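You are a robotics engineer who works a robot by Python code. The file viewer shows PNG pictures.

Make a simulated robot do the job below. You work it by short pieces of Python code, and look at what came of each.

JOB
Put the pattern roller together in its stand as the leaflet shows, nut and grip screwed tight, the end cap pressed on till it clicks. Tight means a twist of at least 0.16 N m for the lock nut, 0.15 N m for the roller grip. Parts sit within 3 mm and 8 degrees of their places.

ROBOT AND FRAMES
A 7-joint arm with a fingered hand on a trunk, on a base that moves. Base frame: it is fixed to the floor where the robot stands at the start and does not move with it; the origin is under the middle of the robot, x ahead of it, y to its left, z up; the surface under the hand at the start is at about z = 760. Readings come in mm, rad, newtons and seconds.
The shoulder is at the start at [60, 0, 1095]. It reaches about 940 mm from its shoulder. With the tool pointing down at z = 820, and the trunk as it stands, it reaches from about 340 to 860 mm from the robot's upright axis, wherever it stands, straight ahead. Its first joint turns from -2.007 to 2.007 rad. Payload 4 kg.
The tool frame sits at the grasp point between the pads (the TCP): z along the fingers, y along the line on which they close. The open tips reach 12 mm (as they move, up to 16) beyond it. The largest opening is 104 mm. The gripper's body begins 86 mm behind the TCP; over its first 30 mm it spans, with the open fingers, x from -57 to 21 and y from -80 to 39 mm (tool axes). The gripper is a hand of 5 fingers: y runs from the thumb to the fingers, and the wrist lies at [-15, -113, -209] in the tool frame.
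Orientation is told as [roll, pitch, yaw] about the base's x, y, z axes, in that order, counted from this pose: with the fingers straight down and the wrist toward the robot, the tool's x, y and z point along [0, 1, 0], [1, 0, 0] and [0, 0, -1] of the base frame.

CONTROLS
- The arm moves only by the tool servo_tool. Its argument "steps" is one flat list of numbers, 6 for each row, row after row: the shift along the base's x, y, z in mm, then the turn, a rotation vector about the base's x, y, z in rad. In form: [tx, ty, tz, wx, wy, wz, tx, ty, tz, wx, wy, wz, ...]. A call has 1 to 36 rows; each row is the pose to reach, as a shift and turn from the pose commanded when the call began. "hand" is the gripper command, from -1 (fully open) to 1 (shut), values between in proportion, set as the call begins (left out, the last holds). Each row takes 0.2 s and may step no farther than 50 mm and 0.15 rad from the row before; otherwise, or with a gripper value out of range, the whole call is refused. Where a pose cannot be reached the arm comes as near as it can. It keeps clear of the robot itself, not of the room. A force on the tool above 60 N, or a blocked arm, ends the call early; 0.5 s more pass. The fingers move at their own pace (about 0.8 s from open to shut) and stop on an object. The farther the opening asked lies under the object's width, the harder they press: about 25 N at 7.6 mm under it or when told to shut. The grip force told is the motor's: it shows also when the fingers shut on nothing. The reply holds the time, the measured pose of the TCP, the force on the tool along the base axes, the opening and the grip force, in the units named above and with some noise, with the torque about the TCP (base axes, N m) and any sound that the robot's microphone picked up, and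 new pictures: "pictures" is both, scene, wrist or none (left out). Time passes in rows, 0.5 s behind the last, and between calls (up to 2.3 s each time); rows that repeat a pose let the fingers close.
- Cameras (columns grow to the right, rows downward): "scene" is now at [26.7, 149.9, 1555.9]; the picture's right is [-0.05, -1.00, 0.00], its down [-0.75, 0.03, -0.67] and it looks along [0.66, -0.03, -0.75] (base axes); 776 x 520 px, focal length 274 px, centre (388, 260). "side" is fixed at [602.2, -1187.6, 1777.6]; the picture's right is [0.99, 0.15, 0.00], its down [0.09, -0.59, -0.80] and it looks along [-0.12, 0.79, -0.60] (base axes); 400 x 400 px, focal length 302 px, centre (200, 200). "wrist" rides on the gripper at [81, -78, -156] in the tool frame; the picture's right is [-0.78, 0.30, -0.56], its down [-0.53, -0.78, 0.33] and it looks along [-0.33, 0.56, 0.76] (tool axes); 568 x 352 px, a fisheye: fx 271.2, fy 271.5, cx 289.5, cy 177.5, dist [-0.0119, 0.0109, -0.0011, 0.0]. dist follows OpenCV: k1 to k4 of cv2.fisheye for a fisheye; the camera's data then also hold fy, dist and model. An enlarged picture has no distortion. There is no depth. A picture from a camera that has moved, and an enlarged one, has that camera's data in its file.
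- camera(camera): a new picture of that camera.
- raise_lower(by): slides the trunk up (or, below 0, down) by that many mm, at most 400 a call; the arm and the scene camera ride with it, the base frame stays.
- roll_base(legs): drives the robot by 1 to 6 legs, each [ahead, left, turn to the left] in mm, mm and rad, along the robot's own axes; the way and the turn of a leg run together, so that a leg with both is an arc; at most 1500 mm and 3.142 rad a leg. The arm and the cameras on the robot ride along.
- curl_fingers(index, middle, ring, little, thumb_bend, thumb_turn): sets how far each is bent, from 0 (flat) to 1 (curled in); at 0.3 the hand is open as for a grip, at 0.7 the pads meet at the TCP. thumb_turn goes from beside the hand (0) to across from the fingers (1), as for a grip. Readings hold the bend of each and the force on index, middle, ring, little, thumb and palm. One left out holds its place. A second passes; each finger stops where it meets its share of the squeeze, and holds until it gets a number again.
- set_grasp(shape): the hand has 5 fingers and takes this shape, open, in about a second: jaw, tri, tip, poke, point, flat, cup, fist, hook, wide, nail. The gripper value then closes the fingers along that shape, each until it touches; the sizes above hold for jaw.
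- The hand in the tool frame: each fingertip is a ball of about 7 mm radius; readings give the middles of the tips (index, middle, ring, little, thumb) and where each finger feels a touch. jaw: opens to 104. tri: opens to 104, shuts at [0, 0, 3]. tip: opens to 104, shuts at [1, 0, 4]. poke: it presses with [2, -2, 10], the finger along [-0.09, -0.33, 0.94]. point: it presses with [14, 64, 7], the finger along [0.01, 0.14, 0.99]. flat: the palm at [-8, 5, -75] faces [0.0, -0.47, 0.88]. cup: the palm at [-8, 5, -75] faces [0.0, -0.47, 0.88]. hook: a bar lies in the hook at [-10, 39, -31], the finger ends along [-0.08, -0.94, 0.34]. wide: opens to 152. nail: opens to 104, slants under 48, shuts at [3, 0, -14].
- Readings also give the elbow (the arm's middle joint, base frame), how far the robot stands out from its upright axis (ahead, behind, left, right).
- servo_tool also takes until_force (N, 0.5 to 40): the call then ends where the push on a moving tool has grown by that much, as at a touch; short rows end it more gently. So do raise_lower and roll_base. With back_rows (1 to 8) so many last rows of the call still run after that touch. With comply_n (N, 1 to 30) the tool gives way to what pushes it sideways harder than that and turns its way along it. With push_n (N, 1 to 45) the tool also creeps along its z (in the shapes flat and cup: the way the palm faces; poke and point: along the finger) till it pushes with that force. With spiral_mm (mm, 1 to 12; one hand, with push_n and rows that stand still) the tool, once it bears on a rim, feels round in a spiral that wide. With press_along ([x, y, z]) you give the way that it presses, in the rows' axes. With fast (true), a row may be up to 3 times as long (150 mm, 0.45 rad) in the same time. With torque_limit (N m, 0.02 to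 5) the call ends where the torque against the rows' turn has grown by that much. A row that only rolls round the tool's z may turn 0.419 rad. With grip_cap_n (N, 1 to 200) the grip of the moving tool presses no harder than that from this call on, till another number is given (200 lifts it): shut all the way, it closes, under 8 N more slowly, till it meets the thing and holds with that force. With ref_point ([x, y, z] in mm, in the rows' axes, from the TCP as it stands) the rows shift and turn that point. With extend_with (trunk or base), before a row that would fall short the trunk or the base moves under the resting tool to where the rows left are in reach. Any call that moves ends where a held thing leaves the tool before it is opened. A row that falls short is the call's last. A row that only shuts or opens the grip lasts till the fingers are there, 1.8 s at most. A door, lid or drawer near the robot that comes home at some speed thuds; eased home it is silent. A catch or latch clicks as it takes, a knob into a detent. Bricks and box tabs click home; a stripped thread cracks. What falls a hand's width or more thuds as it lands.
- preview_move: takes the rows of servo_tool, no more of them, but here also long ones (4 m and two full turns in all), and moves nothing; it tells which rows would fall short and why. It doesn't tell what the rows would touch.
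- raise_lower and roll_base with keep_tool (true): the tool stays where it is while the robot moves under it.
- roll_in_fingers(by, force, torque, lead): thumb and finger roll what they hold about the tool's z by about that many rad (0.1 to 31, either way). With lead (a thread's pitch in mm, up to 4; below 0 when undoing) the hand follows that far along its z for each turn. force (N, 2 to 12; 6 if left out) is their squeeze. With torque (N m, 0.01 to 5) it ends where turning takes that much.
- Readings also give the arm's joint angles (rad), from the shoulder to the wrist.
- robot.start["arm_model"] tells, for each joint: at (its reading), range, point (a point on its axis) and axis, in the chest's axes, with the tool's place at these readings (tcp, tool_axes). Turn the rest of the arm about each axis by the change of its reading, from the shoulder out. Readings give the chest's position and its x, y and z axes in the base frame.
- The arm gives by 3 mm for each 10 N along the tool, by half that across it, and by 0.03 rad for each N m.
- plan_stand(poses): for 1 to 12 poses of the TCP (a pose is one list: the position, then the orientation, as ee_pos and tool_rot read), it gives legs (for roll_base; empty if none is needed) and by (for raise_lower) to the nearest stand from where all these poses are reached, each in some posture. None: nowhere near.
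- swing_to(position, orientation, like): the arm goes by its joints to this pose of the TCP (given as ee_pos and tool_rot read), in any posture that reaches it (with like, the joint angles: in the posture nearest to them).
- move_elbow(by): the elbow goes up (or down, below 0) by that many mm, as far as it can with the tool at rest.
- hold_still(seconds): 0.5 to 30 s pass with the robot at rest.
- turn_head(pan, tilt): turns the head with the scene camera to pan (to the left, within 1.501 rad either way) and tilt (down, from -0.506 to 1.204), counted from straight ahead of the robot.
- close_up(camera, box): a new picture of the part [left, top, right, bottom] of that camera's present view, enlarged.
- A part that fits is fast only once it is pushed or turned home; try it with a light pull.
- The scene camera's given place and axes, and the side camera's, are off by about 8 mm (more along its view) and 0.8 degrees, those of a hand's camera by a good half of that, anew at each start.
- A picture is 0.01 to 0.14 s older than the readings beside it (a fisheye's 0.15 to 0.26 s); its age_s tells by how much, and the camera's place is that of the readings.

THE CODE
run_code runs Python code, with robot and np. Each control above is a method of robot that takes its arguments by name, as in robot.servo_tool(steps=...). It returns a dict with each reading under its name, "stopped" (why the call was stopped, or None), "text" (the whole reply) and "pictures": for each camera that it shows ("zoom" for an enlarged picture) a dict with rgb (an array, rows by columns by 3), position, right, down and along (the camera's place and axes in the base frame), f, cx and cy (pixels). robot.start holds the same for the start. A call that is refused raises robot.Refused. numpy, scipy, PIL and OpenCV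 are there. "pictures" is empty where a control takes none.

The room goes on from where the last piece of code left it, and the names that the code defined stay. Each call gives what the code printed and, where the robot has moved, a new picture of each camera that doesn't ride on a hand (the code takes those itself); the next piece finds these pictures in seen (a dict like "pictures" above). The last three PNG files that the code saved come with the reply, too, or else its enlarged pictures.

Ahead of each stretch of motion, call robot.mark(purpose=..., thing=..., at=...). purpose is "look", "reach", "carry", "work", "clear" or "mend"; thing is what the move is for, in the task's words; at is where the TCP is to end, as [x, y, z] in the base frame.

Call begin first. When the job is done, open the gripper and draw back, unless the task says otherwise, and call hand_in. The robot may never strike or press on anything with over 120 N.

Request:
begin()

```text
The code runs in /workdir/runs/start0.
time: 0.0
ee_pos: [479.0, 34.0, 1043.6]
tool_rot: [-0.002, -0.001, -0.001]
force: [-0.4, -0.1, 0.9]
moment: [0.03, -0.01, -0.01]
finger_gap: 103.8
grip_force: 0.0
shape: jaw
bend: [0.3, 0.3, 0.3, 0.3, 0.3, 0.97]
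finger forces: [0.0, 0.0, 0.1, 0.0, 0.1, 0.1]
fingertips: [[7.1, 57.7, 2.2], [-11.1, 58.8, 5.3], [-27.5, 59.1, 0.2], [-43.5, 57.2, -19.1], [0.0, -59.8, 1.9]]
joint angles: [-0.463, 0.04, -0.41, 2.115, -0.058, 0.344, 0.105]
elbow: [72.0, 1.4, 1444.4]
trunk travel left (down, up): [-675.0, 315.0]
robot x, y, heading: [-3.4, 2.4, -0.005]
stands out: [555.0, 276.0, 276.0, 276.0]
chest position: [1.1, 1.1, 1094.5]
chest axes: [[1.0, 0.0, -0.0008], [0.0, 1.0, -0.0007], [0.0008, 0.0007, 1.0]]
head pan, tilt: [-0.047, 0.841]
at 0 s; pictures: scene, side
```

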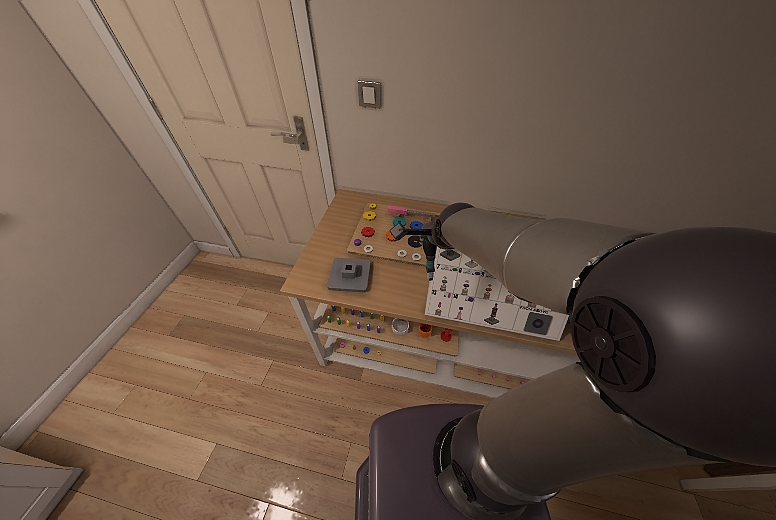

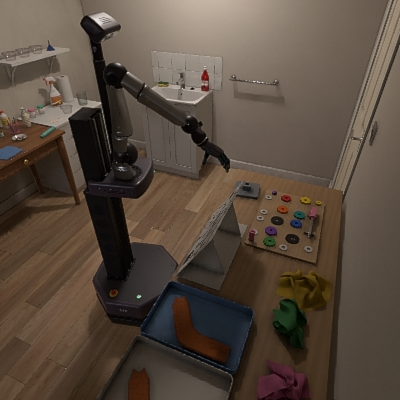

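```python
print(robot.start.keys())
print(robot.start['arm_model'])
from PIL import Image
def save(p,name,scale=1):
    im=Image.fromarray(p['rgb'] if isinstance(p,dict) else p)
    if scale!=1: im=im.resize((int(im.width*scale),int(im.height*scale)),Image.LANCZOS)
    im.save(name)
z1=robot.close_up(camera='scene',box=[410,230,580,350]); 
print(z1['pictures'].keys(), z1['pictures']['zoom']['rgb'].shape)
z2=robot.close_up(camera='scene',box=[320,190,470,300])
z3=robot.close_up(camera='side',box=[225,165,335,275])
save(z1['pictures']['zoom'],'a.png');save(z2['pictures']['zoom'],'b.png');save(z3['pictures']['zoom'],'c.png')
```

```text
dict_keys(['stopped', 'text', 'time', 'ee_pos', 'tool_rot', 'force', 'moment', 'finger_gap', 'grip_force', 'shape', 'bend', 'finger forces', 'fingertips', 'joint angles', 'elbow', 'trunk travel left (down, up)', 'robot x, y, heading', 'stands out', 'chest position', 'chest axes', 'head pan, tilt', 'pictures', 'arm_model'])
{'at': [-0.46181, 0.03944, -0.4098, 2.11569, -0.0576, 0.3447, 0.10524], 'range': [[-1.95477, 1.95477], [-0.31416, 2.70526], [-2.56563, 2.56563], [0.03491, 2.6529], [-2.86234, 2.86234], [-2.00713, 2.00713], [-3.00197, 3.00197]], 'point': [[59.2, -0.7, -99.8], [59.1, -0.8, 0.2], [62.8, 1.0, 105.1], [71.2, 5.1, 349.9], [164.8, 9.1, 288.5], [363.7, 17.5, 158.0], [405.9, 17.5, 102.2]], 'axis': [[0.0008, 0.0007, -1.0], [-0.4455, 0.8953, 0.0003], [0.0345, 0.0169, 0.9993], [-0.0522, 0.9985, -0.0151], [0.8356, 0.0354, -0.5482], [-0.0835, 0.9945, -0.0631], [0.603, 0.0, -0.7978]], 'slides': [False, False, False, False, False, False, False], 'tcp': [477.5, 32.6, -51.0], 'tool_axes': [[0.0002, 1.0, 0.0002], [1.0, -0.0002, 0.0014], [0.0014, 0.0002, -1.0]]}
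dict_keys(['zoom']) (520, 776, 3)
at 0 s; pictures: a.png, b.png, c.png
```

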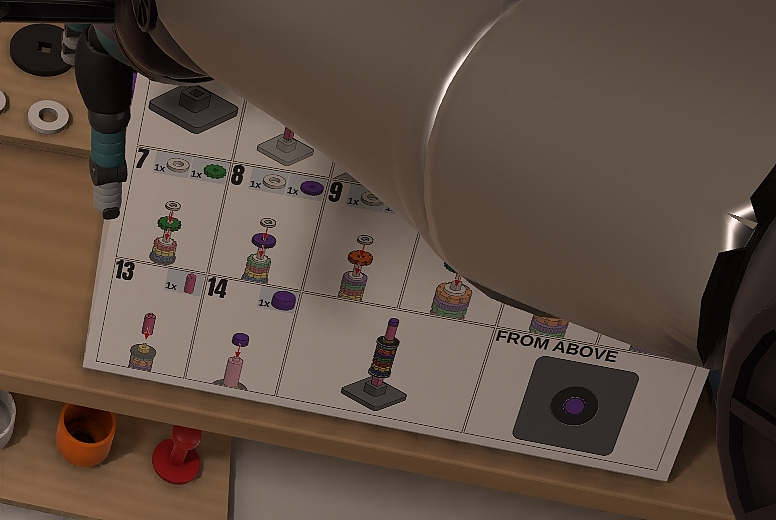

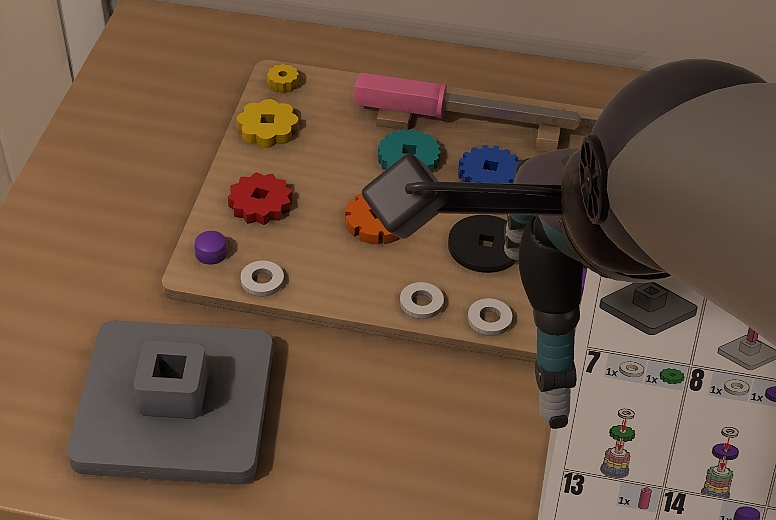

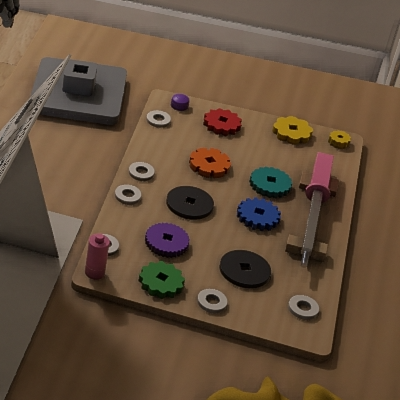

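```python
w=robot.camera(camera='wrist'); p=w['pictures']['wrist']
print({k:v for k,v in p.items() if k!='rgb'})
save(p,'a.png',2)
s=robot.camera(camera='scene'); p=s['pictures']['scene']
print({k:v for k,v in p.items() if k!='rgb'})
z3=robot.close_up(camera='side',box=[160,130,290,300])
save(z3['pictures']['zoom'],'c.png',2)
```

```text
{'position': array([ 400.5,  115.6, 1198.7]), 'right': array([ 0.2957, -0.7756,  0.5577]), 'down': array([-0.7774, -0.5346, -0.3314]), 'along': array([ 0.5552, -0.3355, -0.761 ]), 'f': 271.2, 'cx': 289.5, 'cy': 177.5, 'fy': 271.5, 'dist': array([-0.0119,  0.0109, -0.0011,  0.    ]), 'model': 'fisheye', 'age_s': 0.2}
{'position': array([  26.7,  149.9, 1555.9]), 'right': array([-4.630e-02, -9.989e-01,  7.000e-04]), 'down': array([-0.7456,  0.034 , -0.6655]), 'along': array([ 0.6648, -0.0313, -0.7464]), 'f': 273.7, 'cx': 388.0, 'cy': 260.0, 'age_s': 0.091}
at 0 s; pictures: a.png, c.png
```

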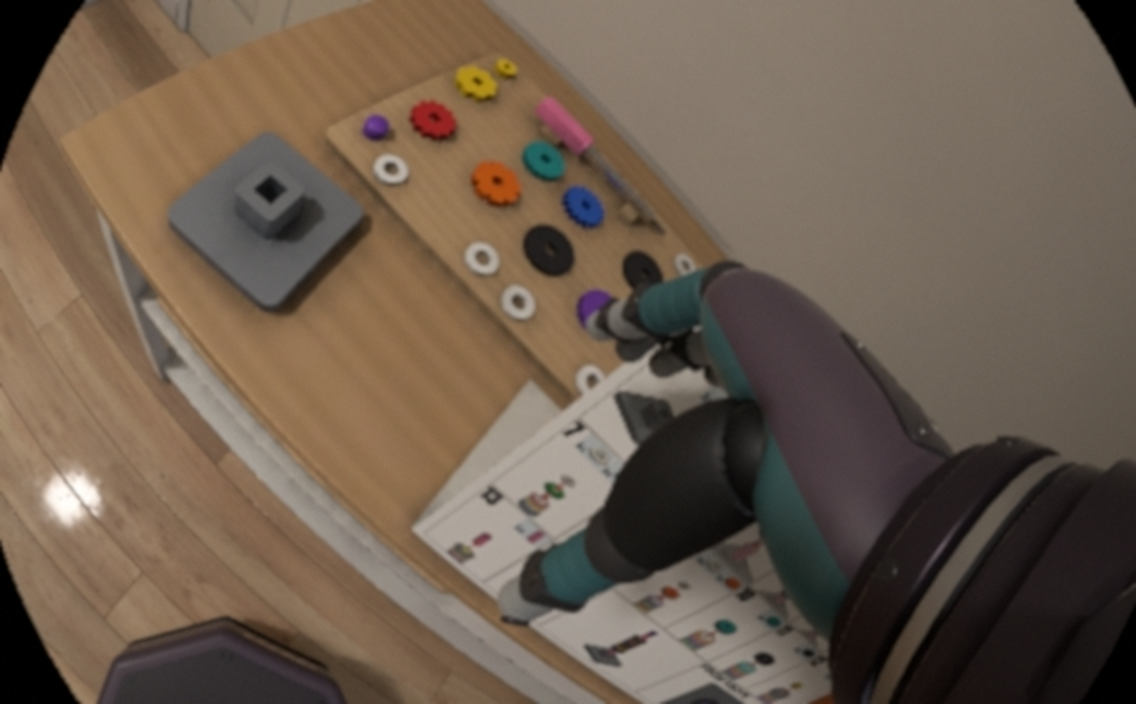

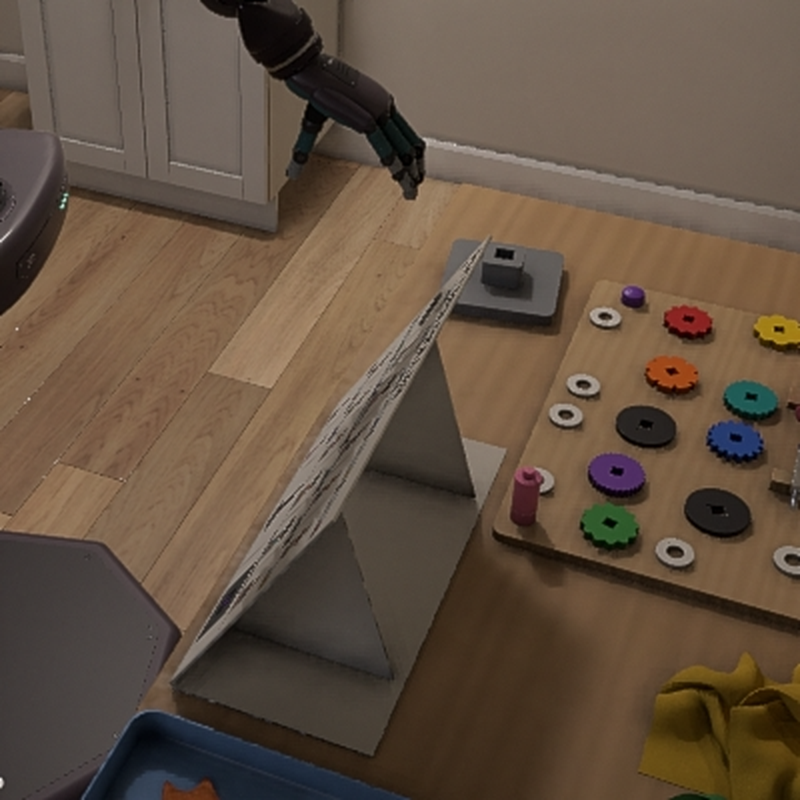

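```python
import cv2
from scipy.spatial.transform import Rotation as Rot
np.set_printoptions(precision=2,suppress=True,linewidth=150)
def ray(p,u,v):
    if p.get('model')=='fisheye':
        K=np.array([[p['f'],0,p['cx']],[0,p['fy'],p['cy']],[0,0,1.]])
        x,y=cv2.fisheye.undistortPoints(np.array([[[u,v]]],float),K,np.array(p['dist'],float))[0,0]
    else:
        x=(u-p['cx'])/p['f']; y=(v-p['cy'])/p.get('fy',p['f'])
    d=np.array(p['along'])+x*np.array(p['right'])+y*np.array(p['down'])
    return np.array(p['position'],float),d/np.linalg.norm(d)
def onz(p,u,v,z):
    o,d=ray(p,u,v); return o+d*(z-o[2])/d[2]
def proj(p,P):
    P=np.atleast_2d(np.array(P,float))-np.array(p['position'])
    c=np.stack([P@np.array(p['right']),P@np.array(p['down']),P@np.array(p['along'])],1)
    if p.get('model')=='fisheye':
        r=np.hypot(c[:,0],c[:,1]); th=np.arctan2(r,c[:,2]); k=p['dist']
        td=th*(1+k[0]*th**2+k[1]*th**4+k[2]*th**6+k[3]*th**8)
        return np.stack([p['cx']+p['f']*td*c[:,0]/np.maximum(r,1e-9),p['cy']+p['fy']*td*c[:,1]/np.maximum(r,1e-9)],1)
    return np.stack([p['cx']+p['f']*c[:,0]/c[:,2],p['cy']+p.get('fy',p['f'])*c[:,1]/c[:,2]],1)
def tri(*rays):
    A=np.zeros((3,3));b=np.zeros(3)
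    for o,d in rays:
        M=np.eye(3)-np.outer(d,d);A+=M;b+=M@o
    P=np.linalg.solve(A,b)
    return P,[float(np.linalg.norm(np.cross(P-o,d))) for o,d in rays]
Z2=z2['pictures']['zoom']; Z1=z1['pictures']['zoom']
Z3=robot.close_up(camera='side',box=[225,165,335,275])['pictures']['zoom']
W0=w['pictures']['wrist']
print({k:v for k,v in Z2.items() if k!='rgb'})
pts={'standhole':((171,366),(80,68),(269,188)),'cap':((210,240),(180,98),(376,124)),'w1':((262,277),(159,117),(391,168)),'red':((260,193),(223,119),(434,117)),'yel':((267,119),(293,127),(477,81)),'nut':((283,74),(340,136),(507,66)),'w2':((421,298),(142,170),(482,258)),'w3':((490,315),(128,193),(518,302)),'blk':((486,240),(190,201),(549,250)),'teal':((409,149),(271,179),(545,158)),'blue':((490,165),(259,211),(584,205))}
for k,(a,b,c) in pts.items():
    r1,r2,r3=ray(Z2,*a),ray(Z3,*b),ray(W0,c[0]/2,c[1]/2)
    print(k,tri(r1,r2),tri(r1,r2,r3))
print(onz(Z1,85,368,760),onz(Z1,668,481,760))
```

```text
{'position': array([  26.7,  149.9, 1555.9]), 'right': array([-0.05, -1.  ,  0.  ]), 'down': array([-0.75,  0.03, -0.67]), 'along': array([ 0.66, -0.03, -0.75]), 'f': 1293.8, 'cx': 354.9, 'cy': 330.9, 'age_s': 0.091}
standhole (array([652.74, 257.89, 824.36]), [2.4898253613858117, 2.4898253613858388]) (array([648.73, 258.51, 821.23]), [3.236397259650037, 7.07856027513034, 9.565591861279671])
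cap (array([808.68, 235.  , 800.36]), [1.4969302986269832, 1.4969302986269957]) (array([805.43, 237.42, 793.97]), [6.154724491969824, 7.013243834246486, 12.077845857967407])
w1 (array([775.82, 192.78, 789.96]), [3.1081601519507136, 3.1081601519509308]) (array([772.7 , 194.27, 785.13]), [3.799702835816104, 7.753472349223813, 10.012356691611519])
red (array([870.28, 193.91, 796.42]), [2.1616319814848035, 2.1616319814850837]) (array([868.05, 196.87, 789.62]), [5.831879161497156, 7.15575059324527, 11.247146422621846])
yel (array([971.24, 187.81, 796.77]), [2.4790169062583165, 2.479016906258405]) (array([970.14, 191.22, 789.07]), [6.065396933022383, 7.509577386136149, 11.349119546376585])
nut (array([1035.76,  172.4 ,  798.73]), [2.5747382404984074, 2.5747382404985895]) (array([1035.56,  176.58,  790.41]), [6.650548298450138, 7.444545199575723, 11.353090995444525])
w2 (array([748.18,  63.26, 787.64]), [3.0410366404246627, 3.0410366404249687]) (array([745.11,  64.83, 783.32]), [3.7245868445393464, 7.197573721081801, 9.137897636160716])
w3 (array([727.68,   9.25, 787.26]), [3.406699722076244, 3.406699722076633]) (array([724.87,  11.08, 783.17]), [3.748534887472315, 7.075040947161789, 8.340395543416868])
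blk (array([811.85,   2.84, 788.96]), [3.081833239220873, 3.0818332392210848]) (array([809.4 ,   5.45, 782.96]), [5.203924738758703, 7.446615035172095, 10.14249768615759])
teal (array([925.39,  60.04, 795.22]), [2.8987408282891995, 2.898740828289254]) (array([924.32,  63.35, 788.32]), [5.704309728281974, 7.06087891697479, 9.931682067970767])
blue (array([901.92, -10.68, 794.02]), [3.0861001302653985, 3.086100130265578]) (array([900.61,  -7.49, 786.95]), [5.8980754508954645, 7.3790411467318195, 10.27769714383649])
[487.04   5.32 760.  ] [ 377.08 -396.74  760.  ]
at 0 s; pictures: 008_zoom.png
```

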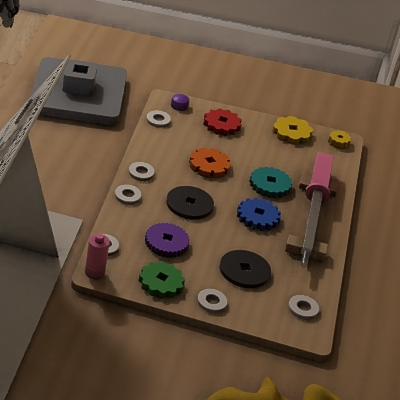

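```python
def zoom(cam,box,name=None,scale=1):
    p=robot.close_up(camera=cam,box=[float(b) for b in box])['pictures']['zoom']
    if name: save(p,name,scale)
    return p
a=zoom('scene',[425,255,515,315],'a.png',1.5)
b=zoom('scene',[475,285,565,345],'b.png',1.5)
c=zoom('wrist',[290,250,430,352],'c.png',2)
```

```text
at 0 s; pictures: a.png, b.png, c.png
```

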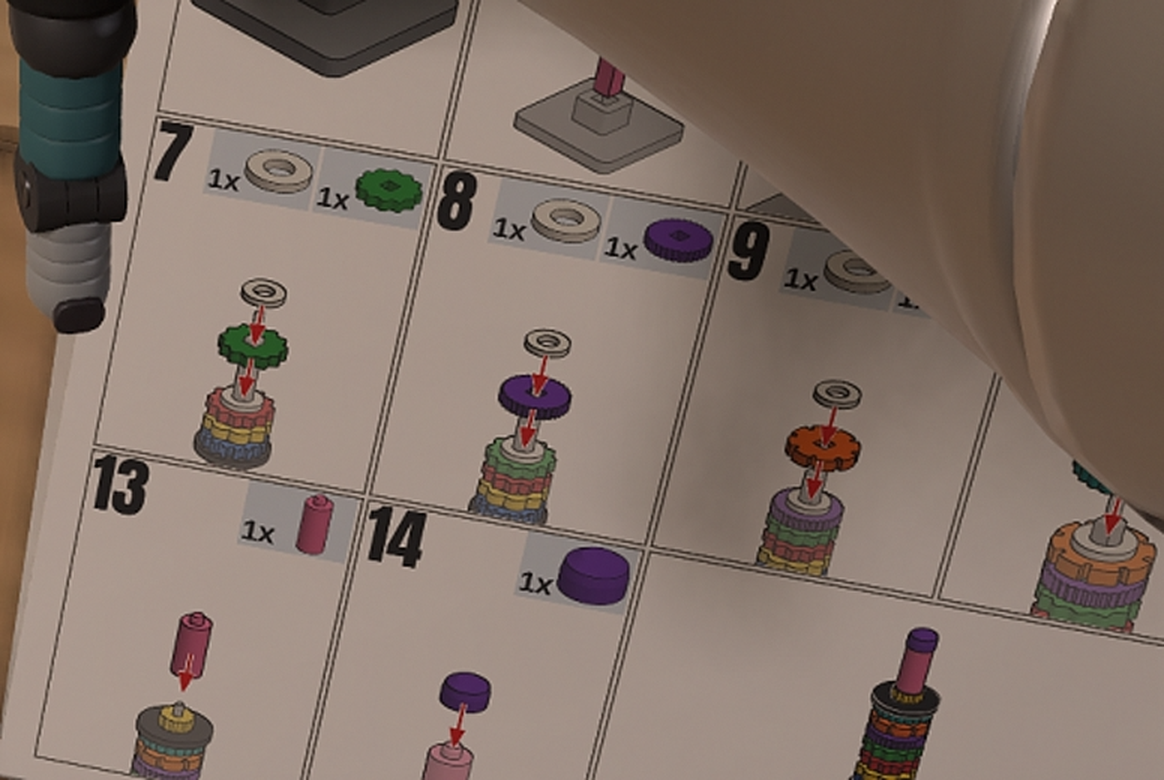

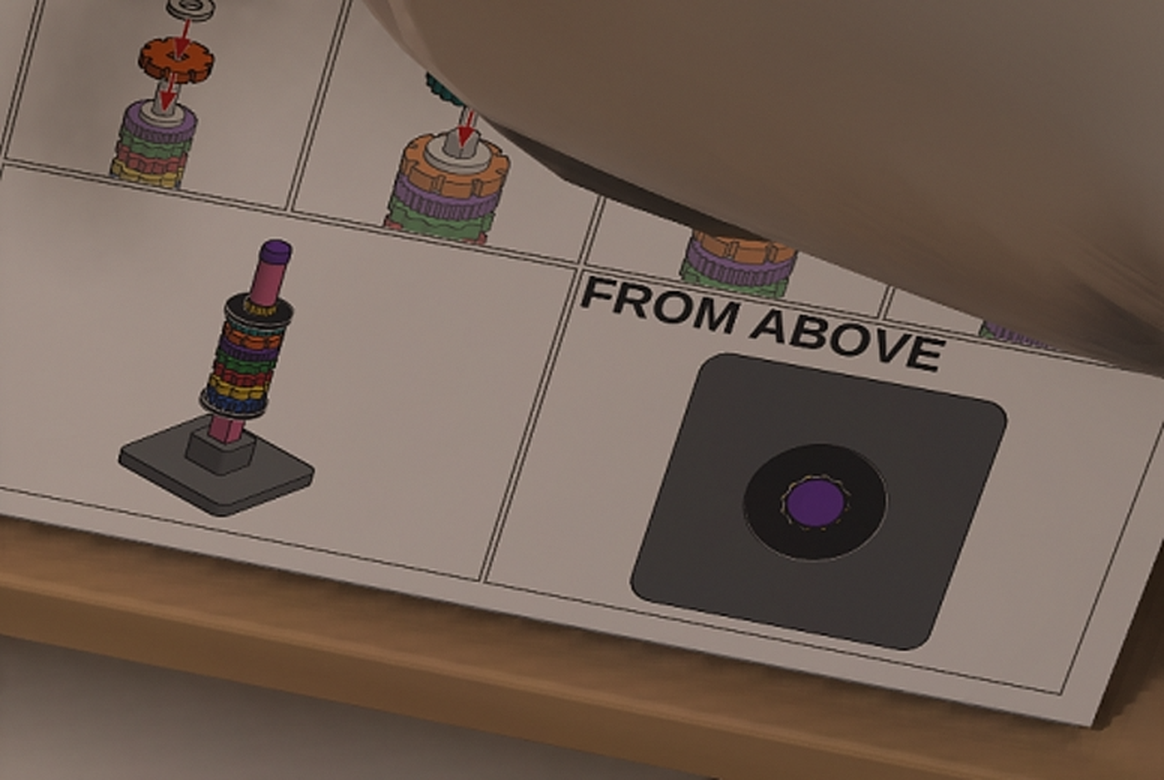

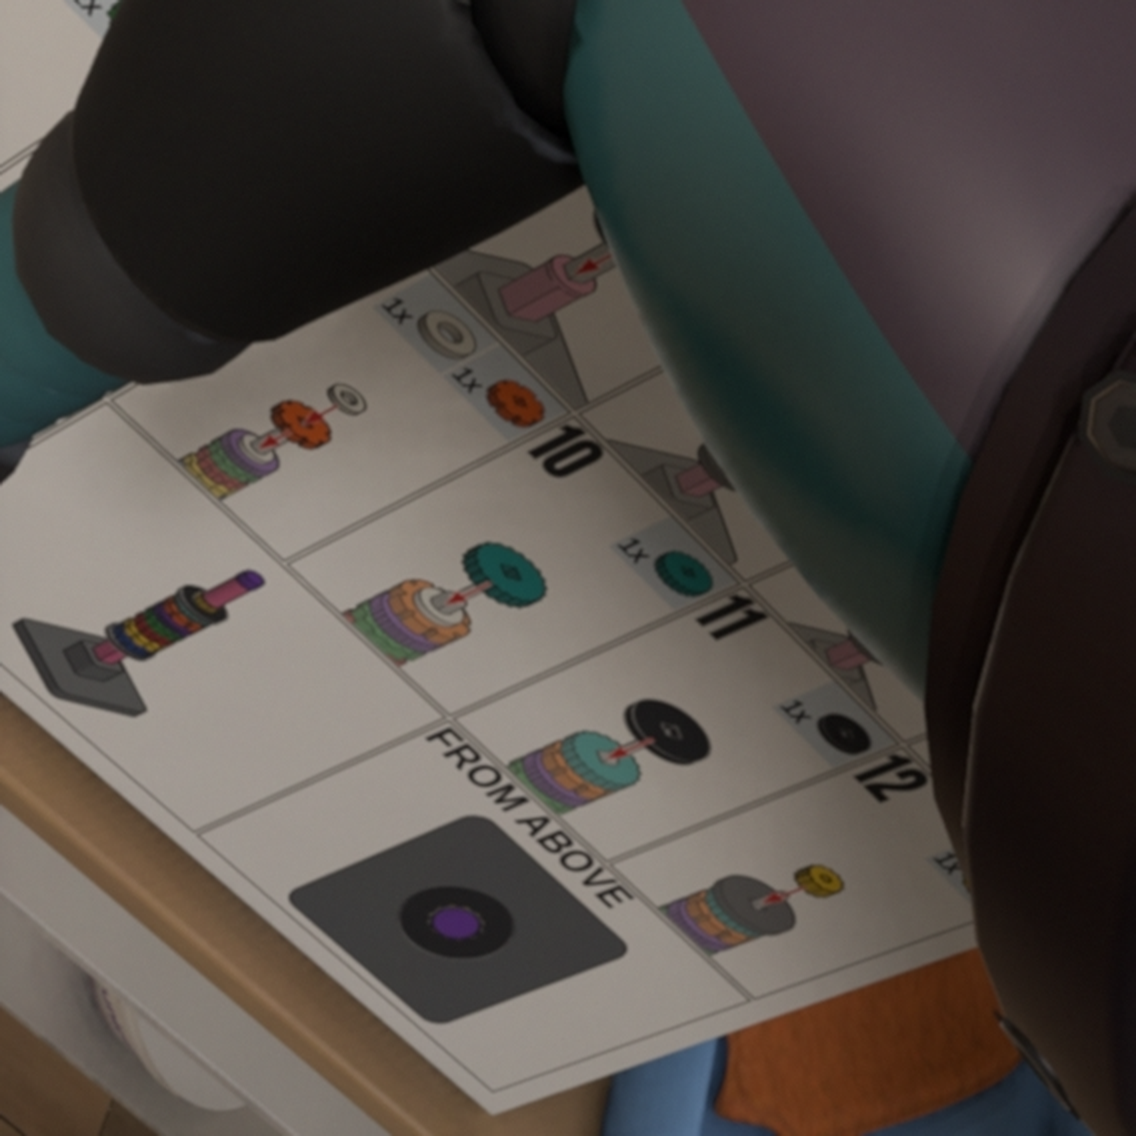

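```python
Sa=zoom('scene',[380,195,450,240],'a.png',1.5)
Sb=zoom('side',[292,198,336,246],'b.png',2.5)
Sc=zoom('scene',[322,250,382,295],'c.png',1.5)
```

```text
at 0 s; pictures: a.png, b.png, c.png
```

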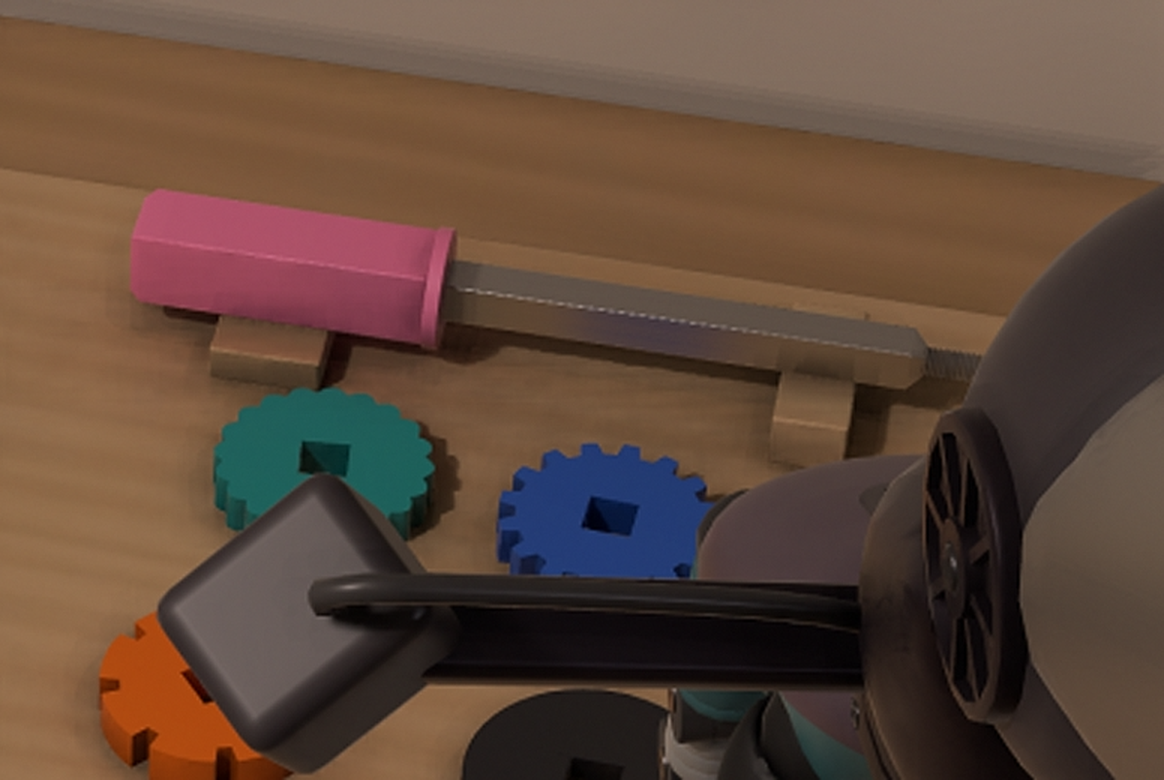

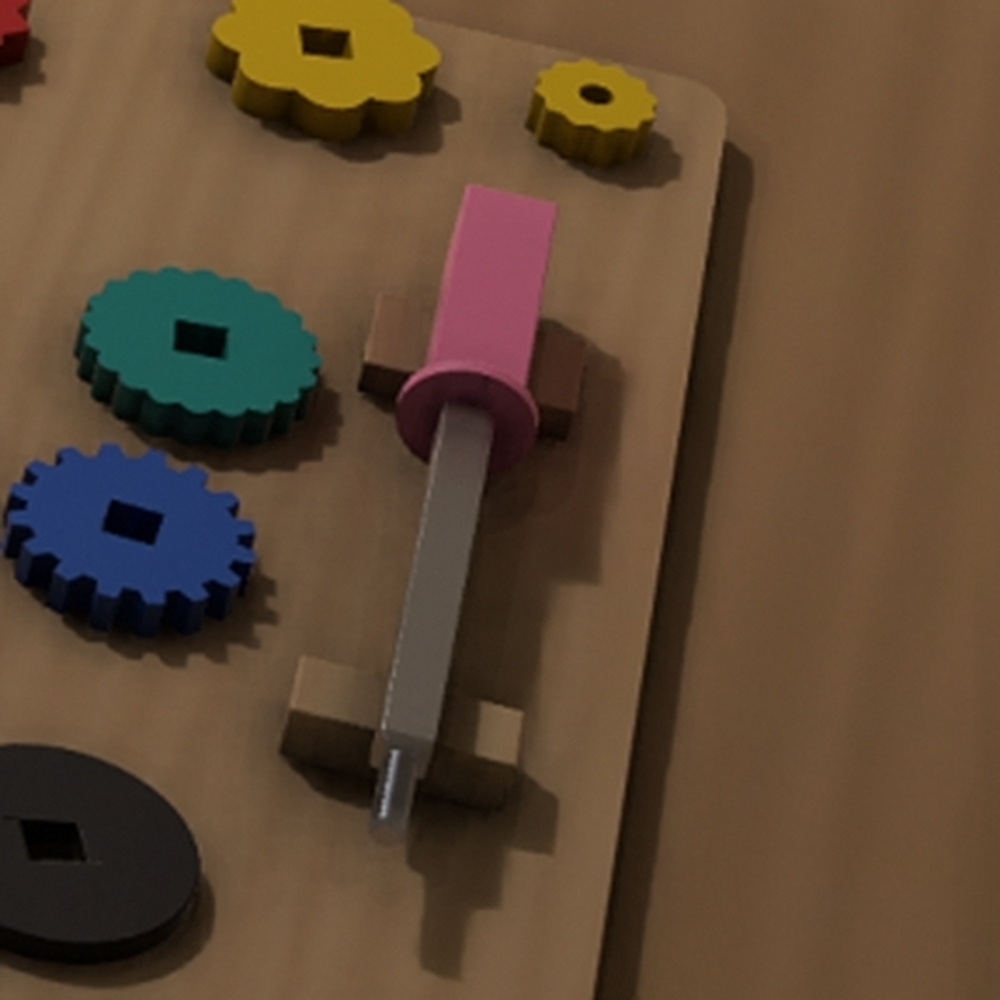

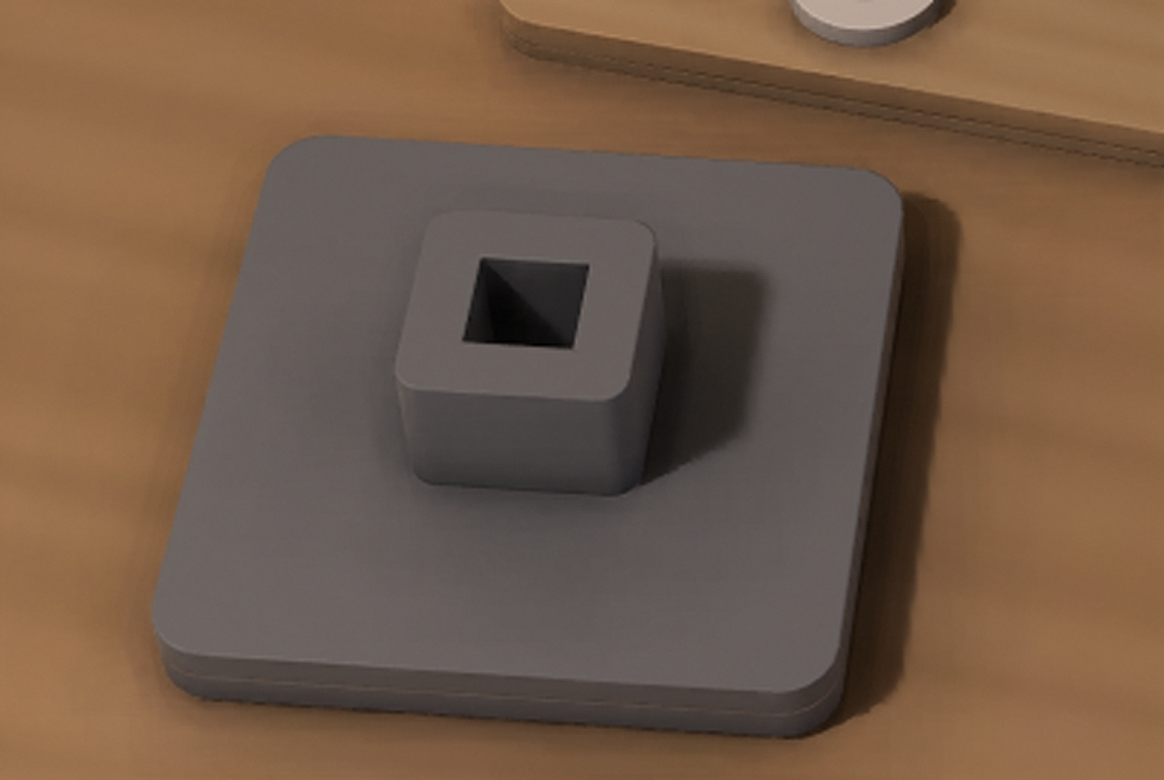

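```python
Wa=zoom('wrist',[255,35,355,135],'a.png',2)
Wb=zoom('wrist',[75,55,195,165],'b.png',2)
Wc=zoom('side',[240,215,290,255],'c.png',2.5)
print(Wa['rgb'].shape,Wb['rgb'].shape,Wc['rgb'].shape,Sa['rgb'].shape,Sb['rgb'].shape)
```

```text
(568, 568, 3) (568, 568, 3) (400, 400, 3) (520, 776, 3) (400, 400, 3)
at 0 s; pictures: a.png, b.png, c.png
```

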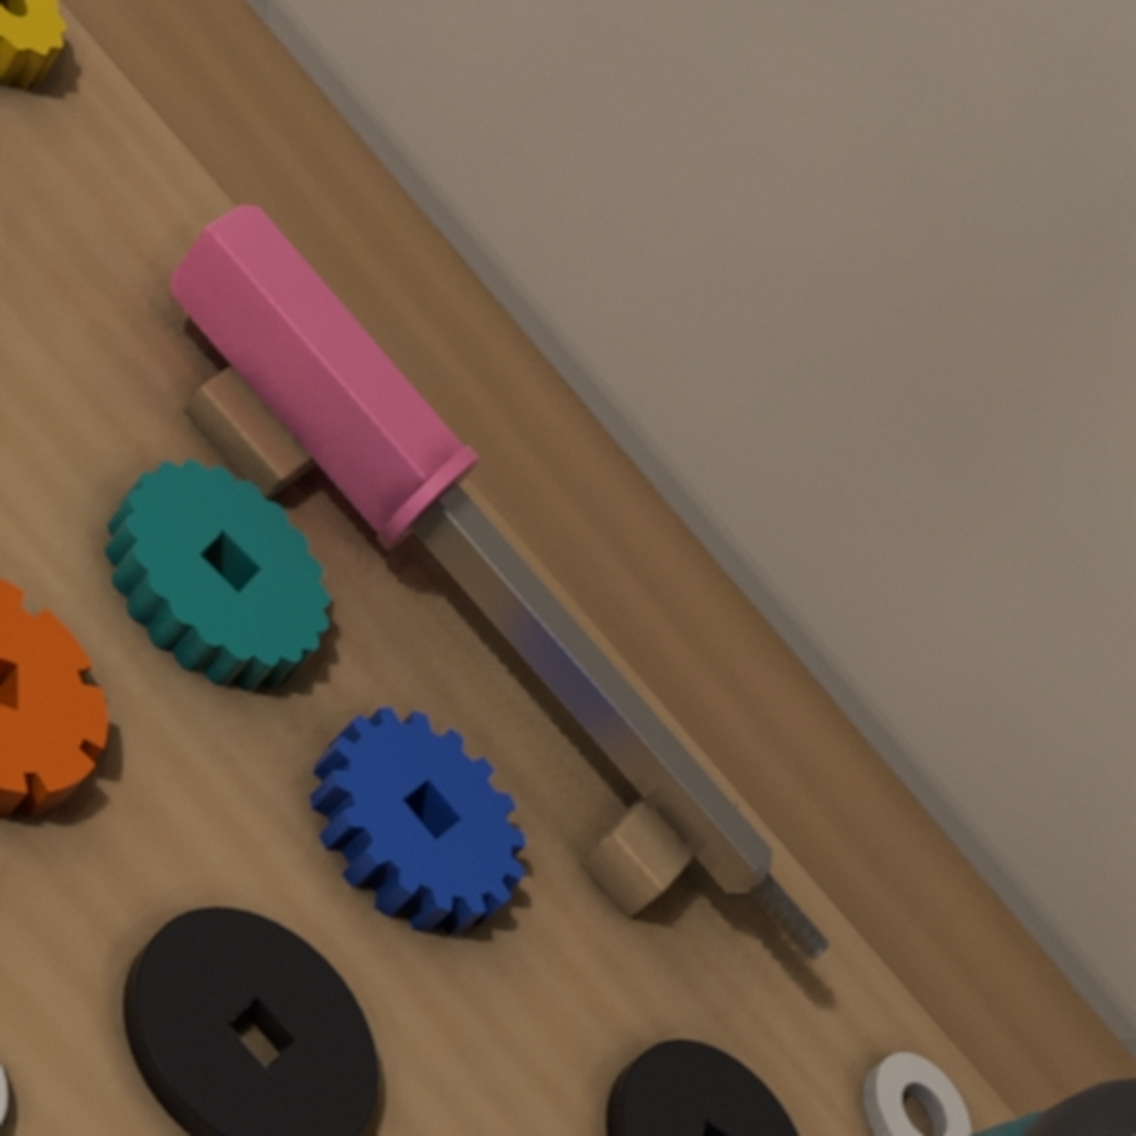

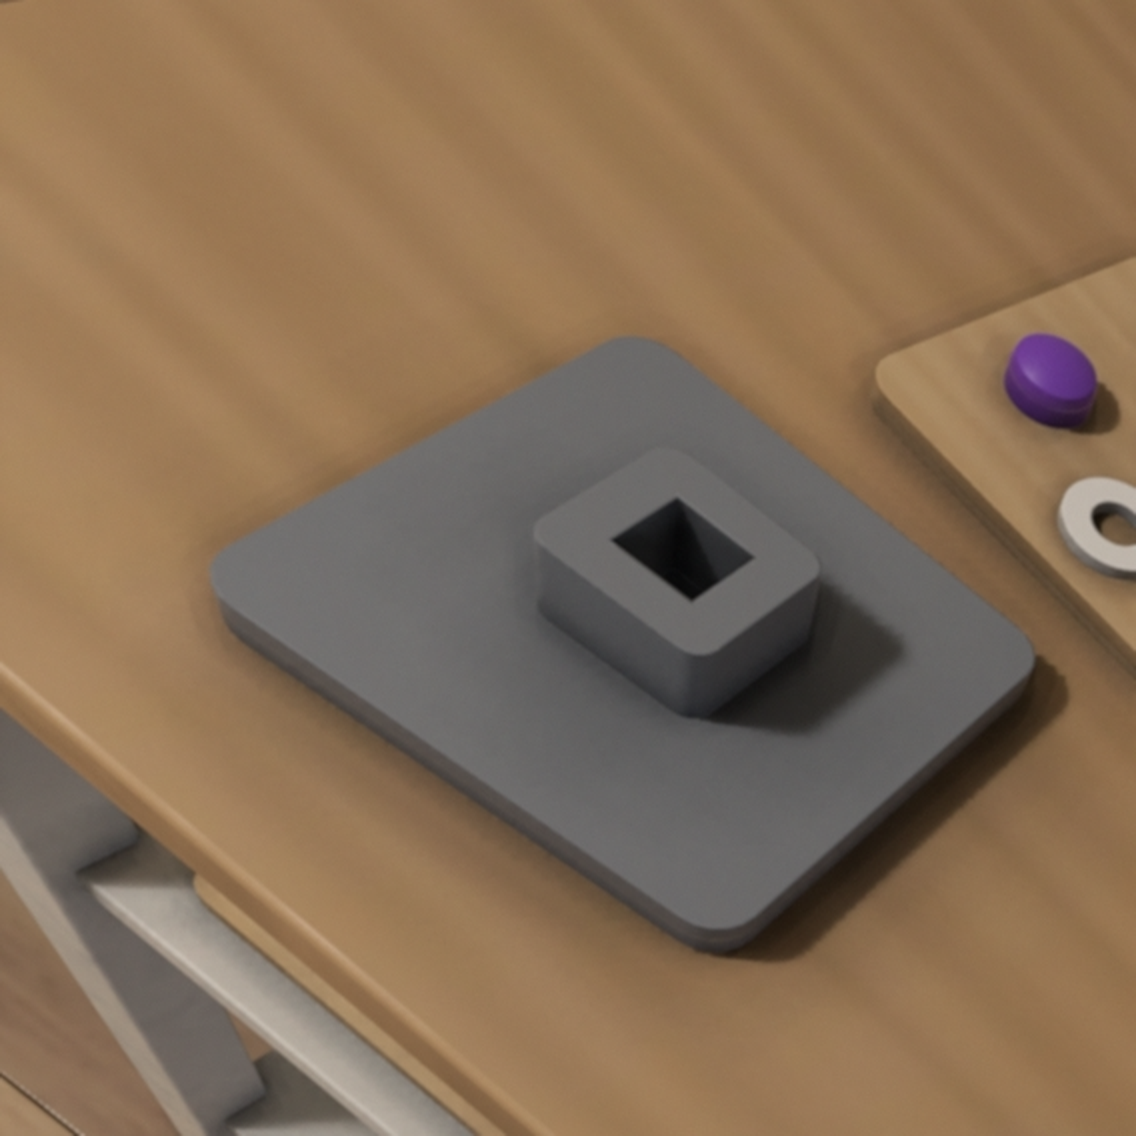

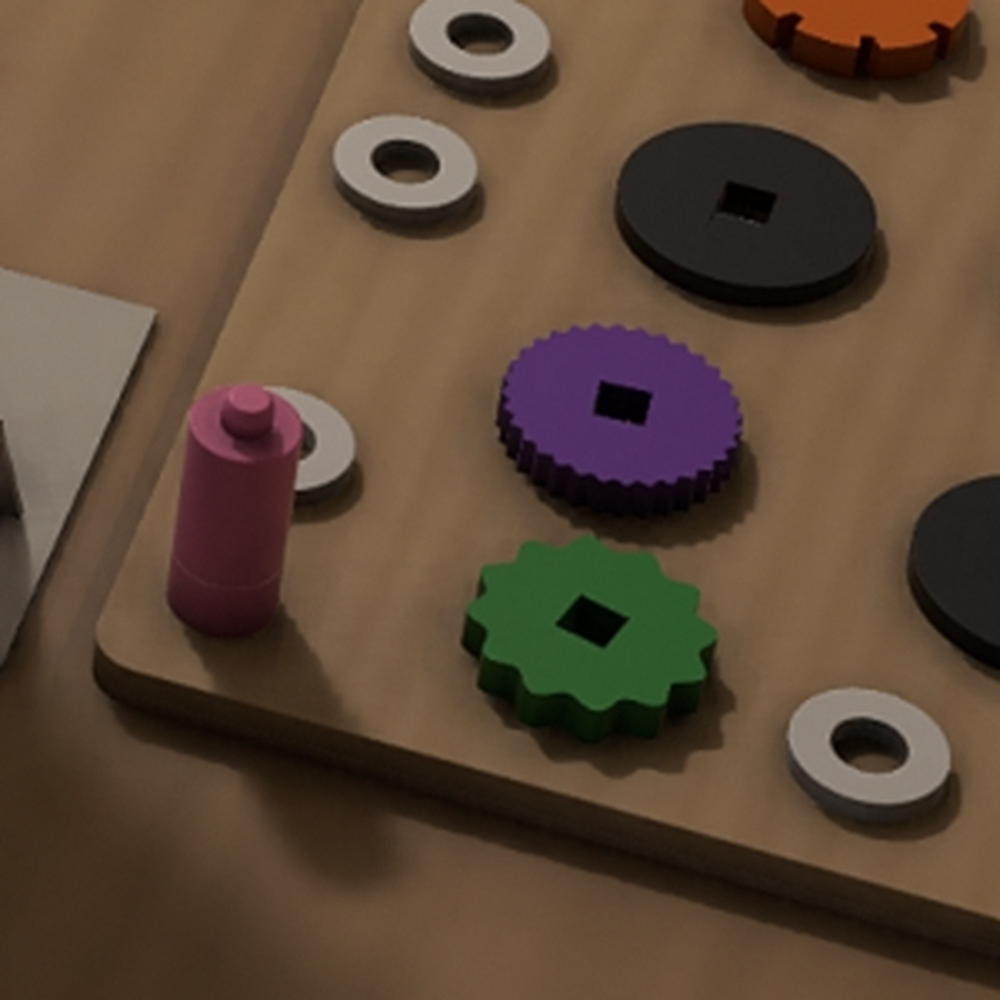

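```python
store={}
store['s0_a']=zoom('scene',[345,195,415,262])
store['s0_b']=zoom('scene',[385,205,455,265])
store['w0_a']=zoom('wrist',[175,20,275,120])
store['w0_b']=zoom('wrist',[220,70,340,190])
store['s0_stand']=Sc; store['w0_stand']=Wb; store['s0_shaft']=Sa; store['w0_shaft']=Wa; store['d_shaft']=Sb; store['d_grip']=Wc
f1=zoom('wrist',[280,130,370,200],'a.png',1.5)
f2=zoom('wrist',[235,255,315,330],'b.png',1.5)
f3=zoom('scene',[270,240,590,420],'c.png',1.5)
```

```text
at 0 s; pictures: a.png, b.png, c.png
```

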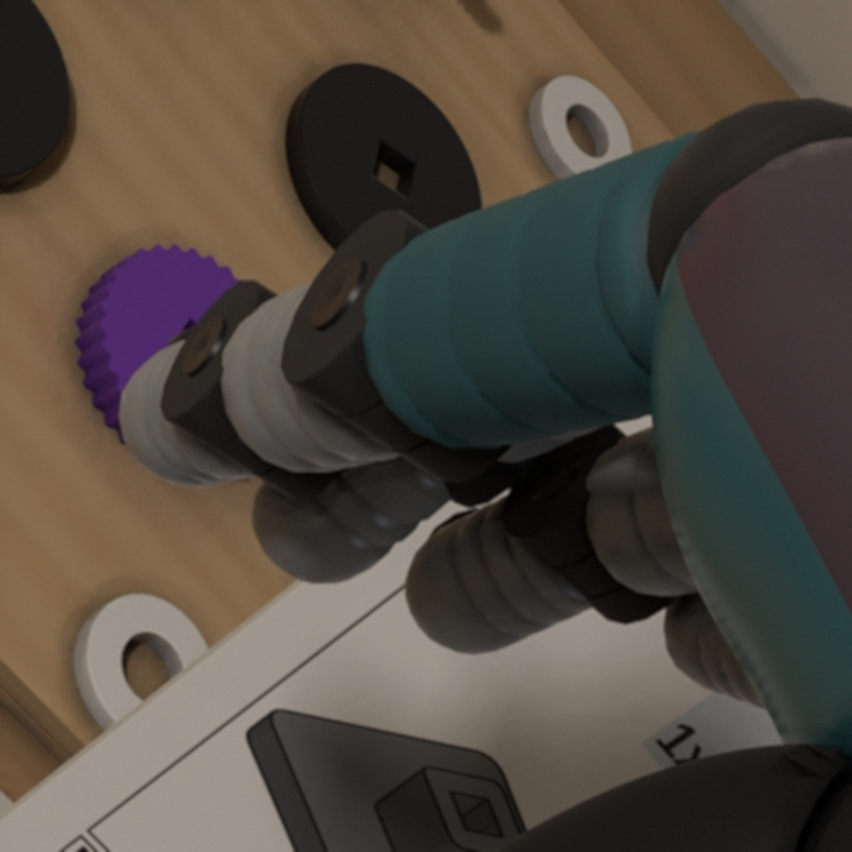

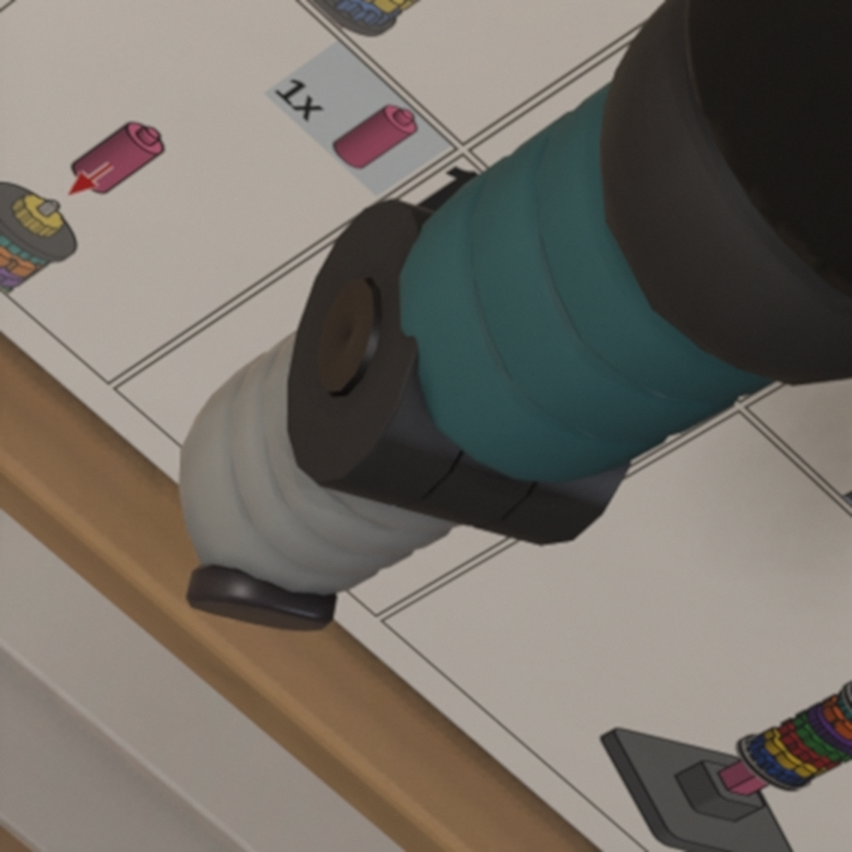

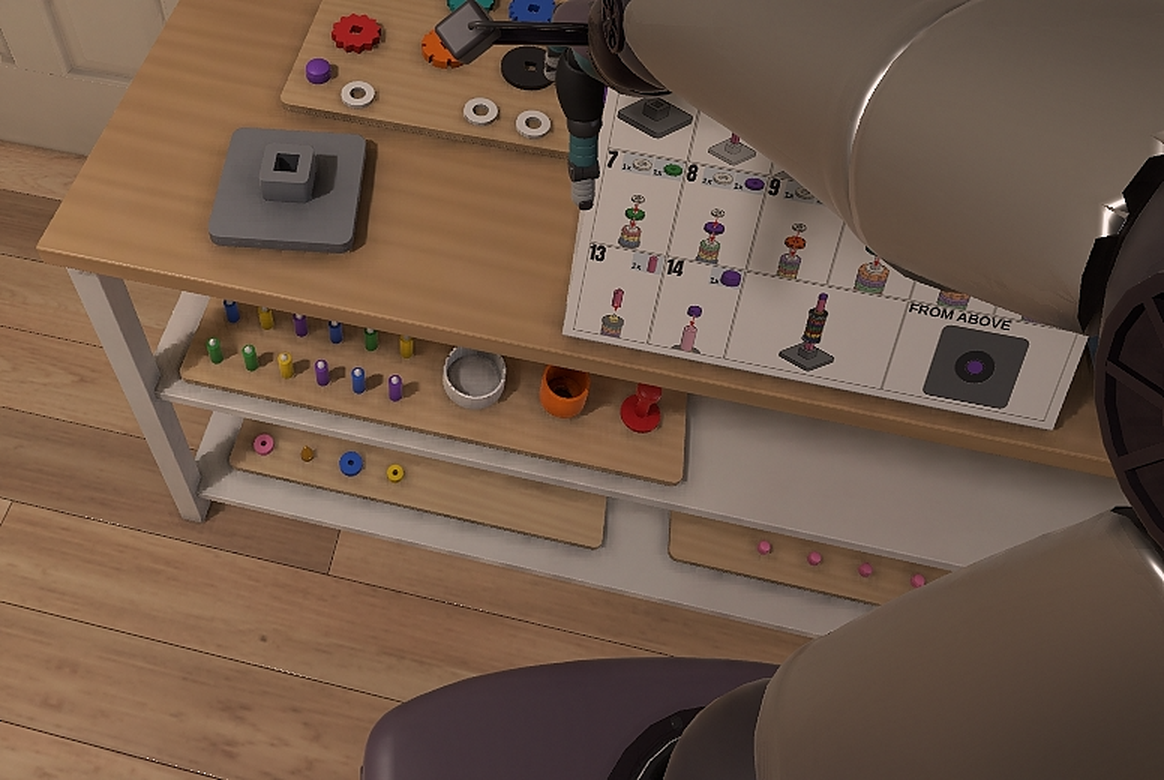

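```python
def P(p,u,v,z,s=1.0): return onz(p,u/s,v/s,z)
print('edge',P(f3,38,247,765,1.5),P(f3,560,345,765,1.5),P(f3,1100,447,765,1.5))
print('leg',P(f3,205,520,0,1.5))
print('back',P(Sa,0,15,765,1.5),P(Sa,1160,180,765,1.5))
D=robot.camera(camera='side')['pictures']['side']
E=zoom('side',[160,130,290,300])
for nm,uv in dict(bl=(173,682),br=(374,753),far=(505,448)).items(): print(nm,P(E,*uv,765,2))
# top left corner of the leaflet
print(tri(ray(E,490/2,237/2),ray(f1,252/1.5,740/1.5)))
print(tri(ray(E,490/2,237/2),ray(W0,660/2,343/2)))
for k in ['s0_a','w0_a','w0_b']: save(store[k],k+'.png',1.5 if k[0]=='s' else 2)
```

```text
edge [603.82 501.35 765.  ] [474.27  11.23 765.  ] [ 358.34 -425.08  765.  ]
leg [626.77 470.38   0.  ]
back [1160.6   136.22  765.  ] [1066.07 -190.59  765.  ]
bl [ 383.43 -384.8   765.  ]
br [ 568.02 -433.55  765.  ]
far [668.63 -25.65 765.  ]
(array([593.56,  -3.73, 989.54]), [42.94288623431091, 42.94288623431118])
(array([ 610.89,  -13.07, 1003.97]), [24.333925837466015, 24.333925837466285])
at 0 s; pictures: s0_a.png, w0_a.png, w0_b.png
```

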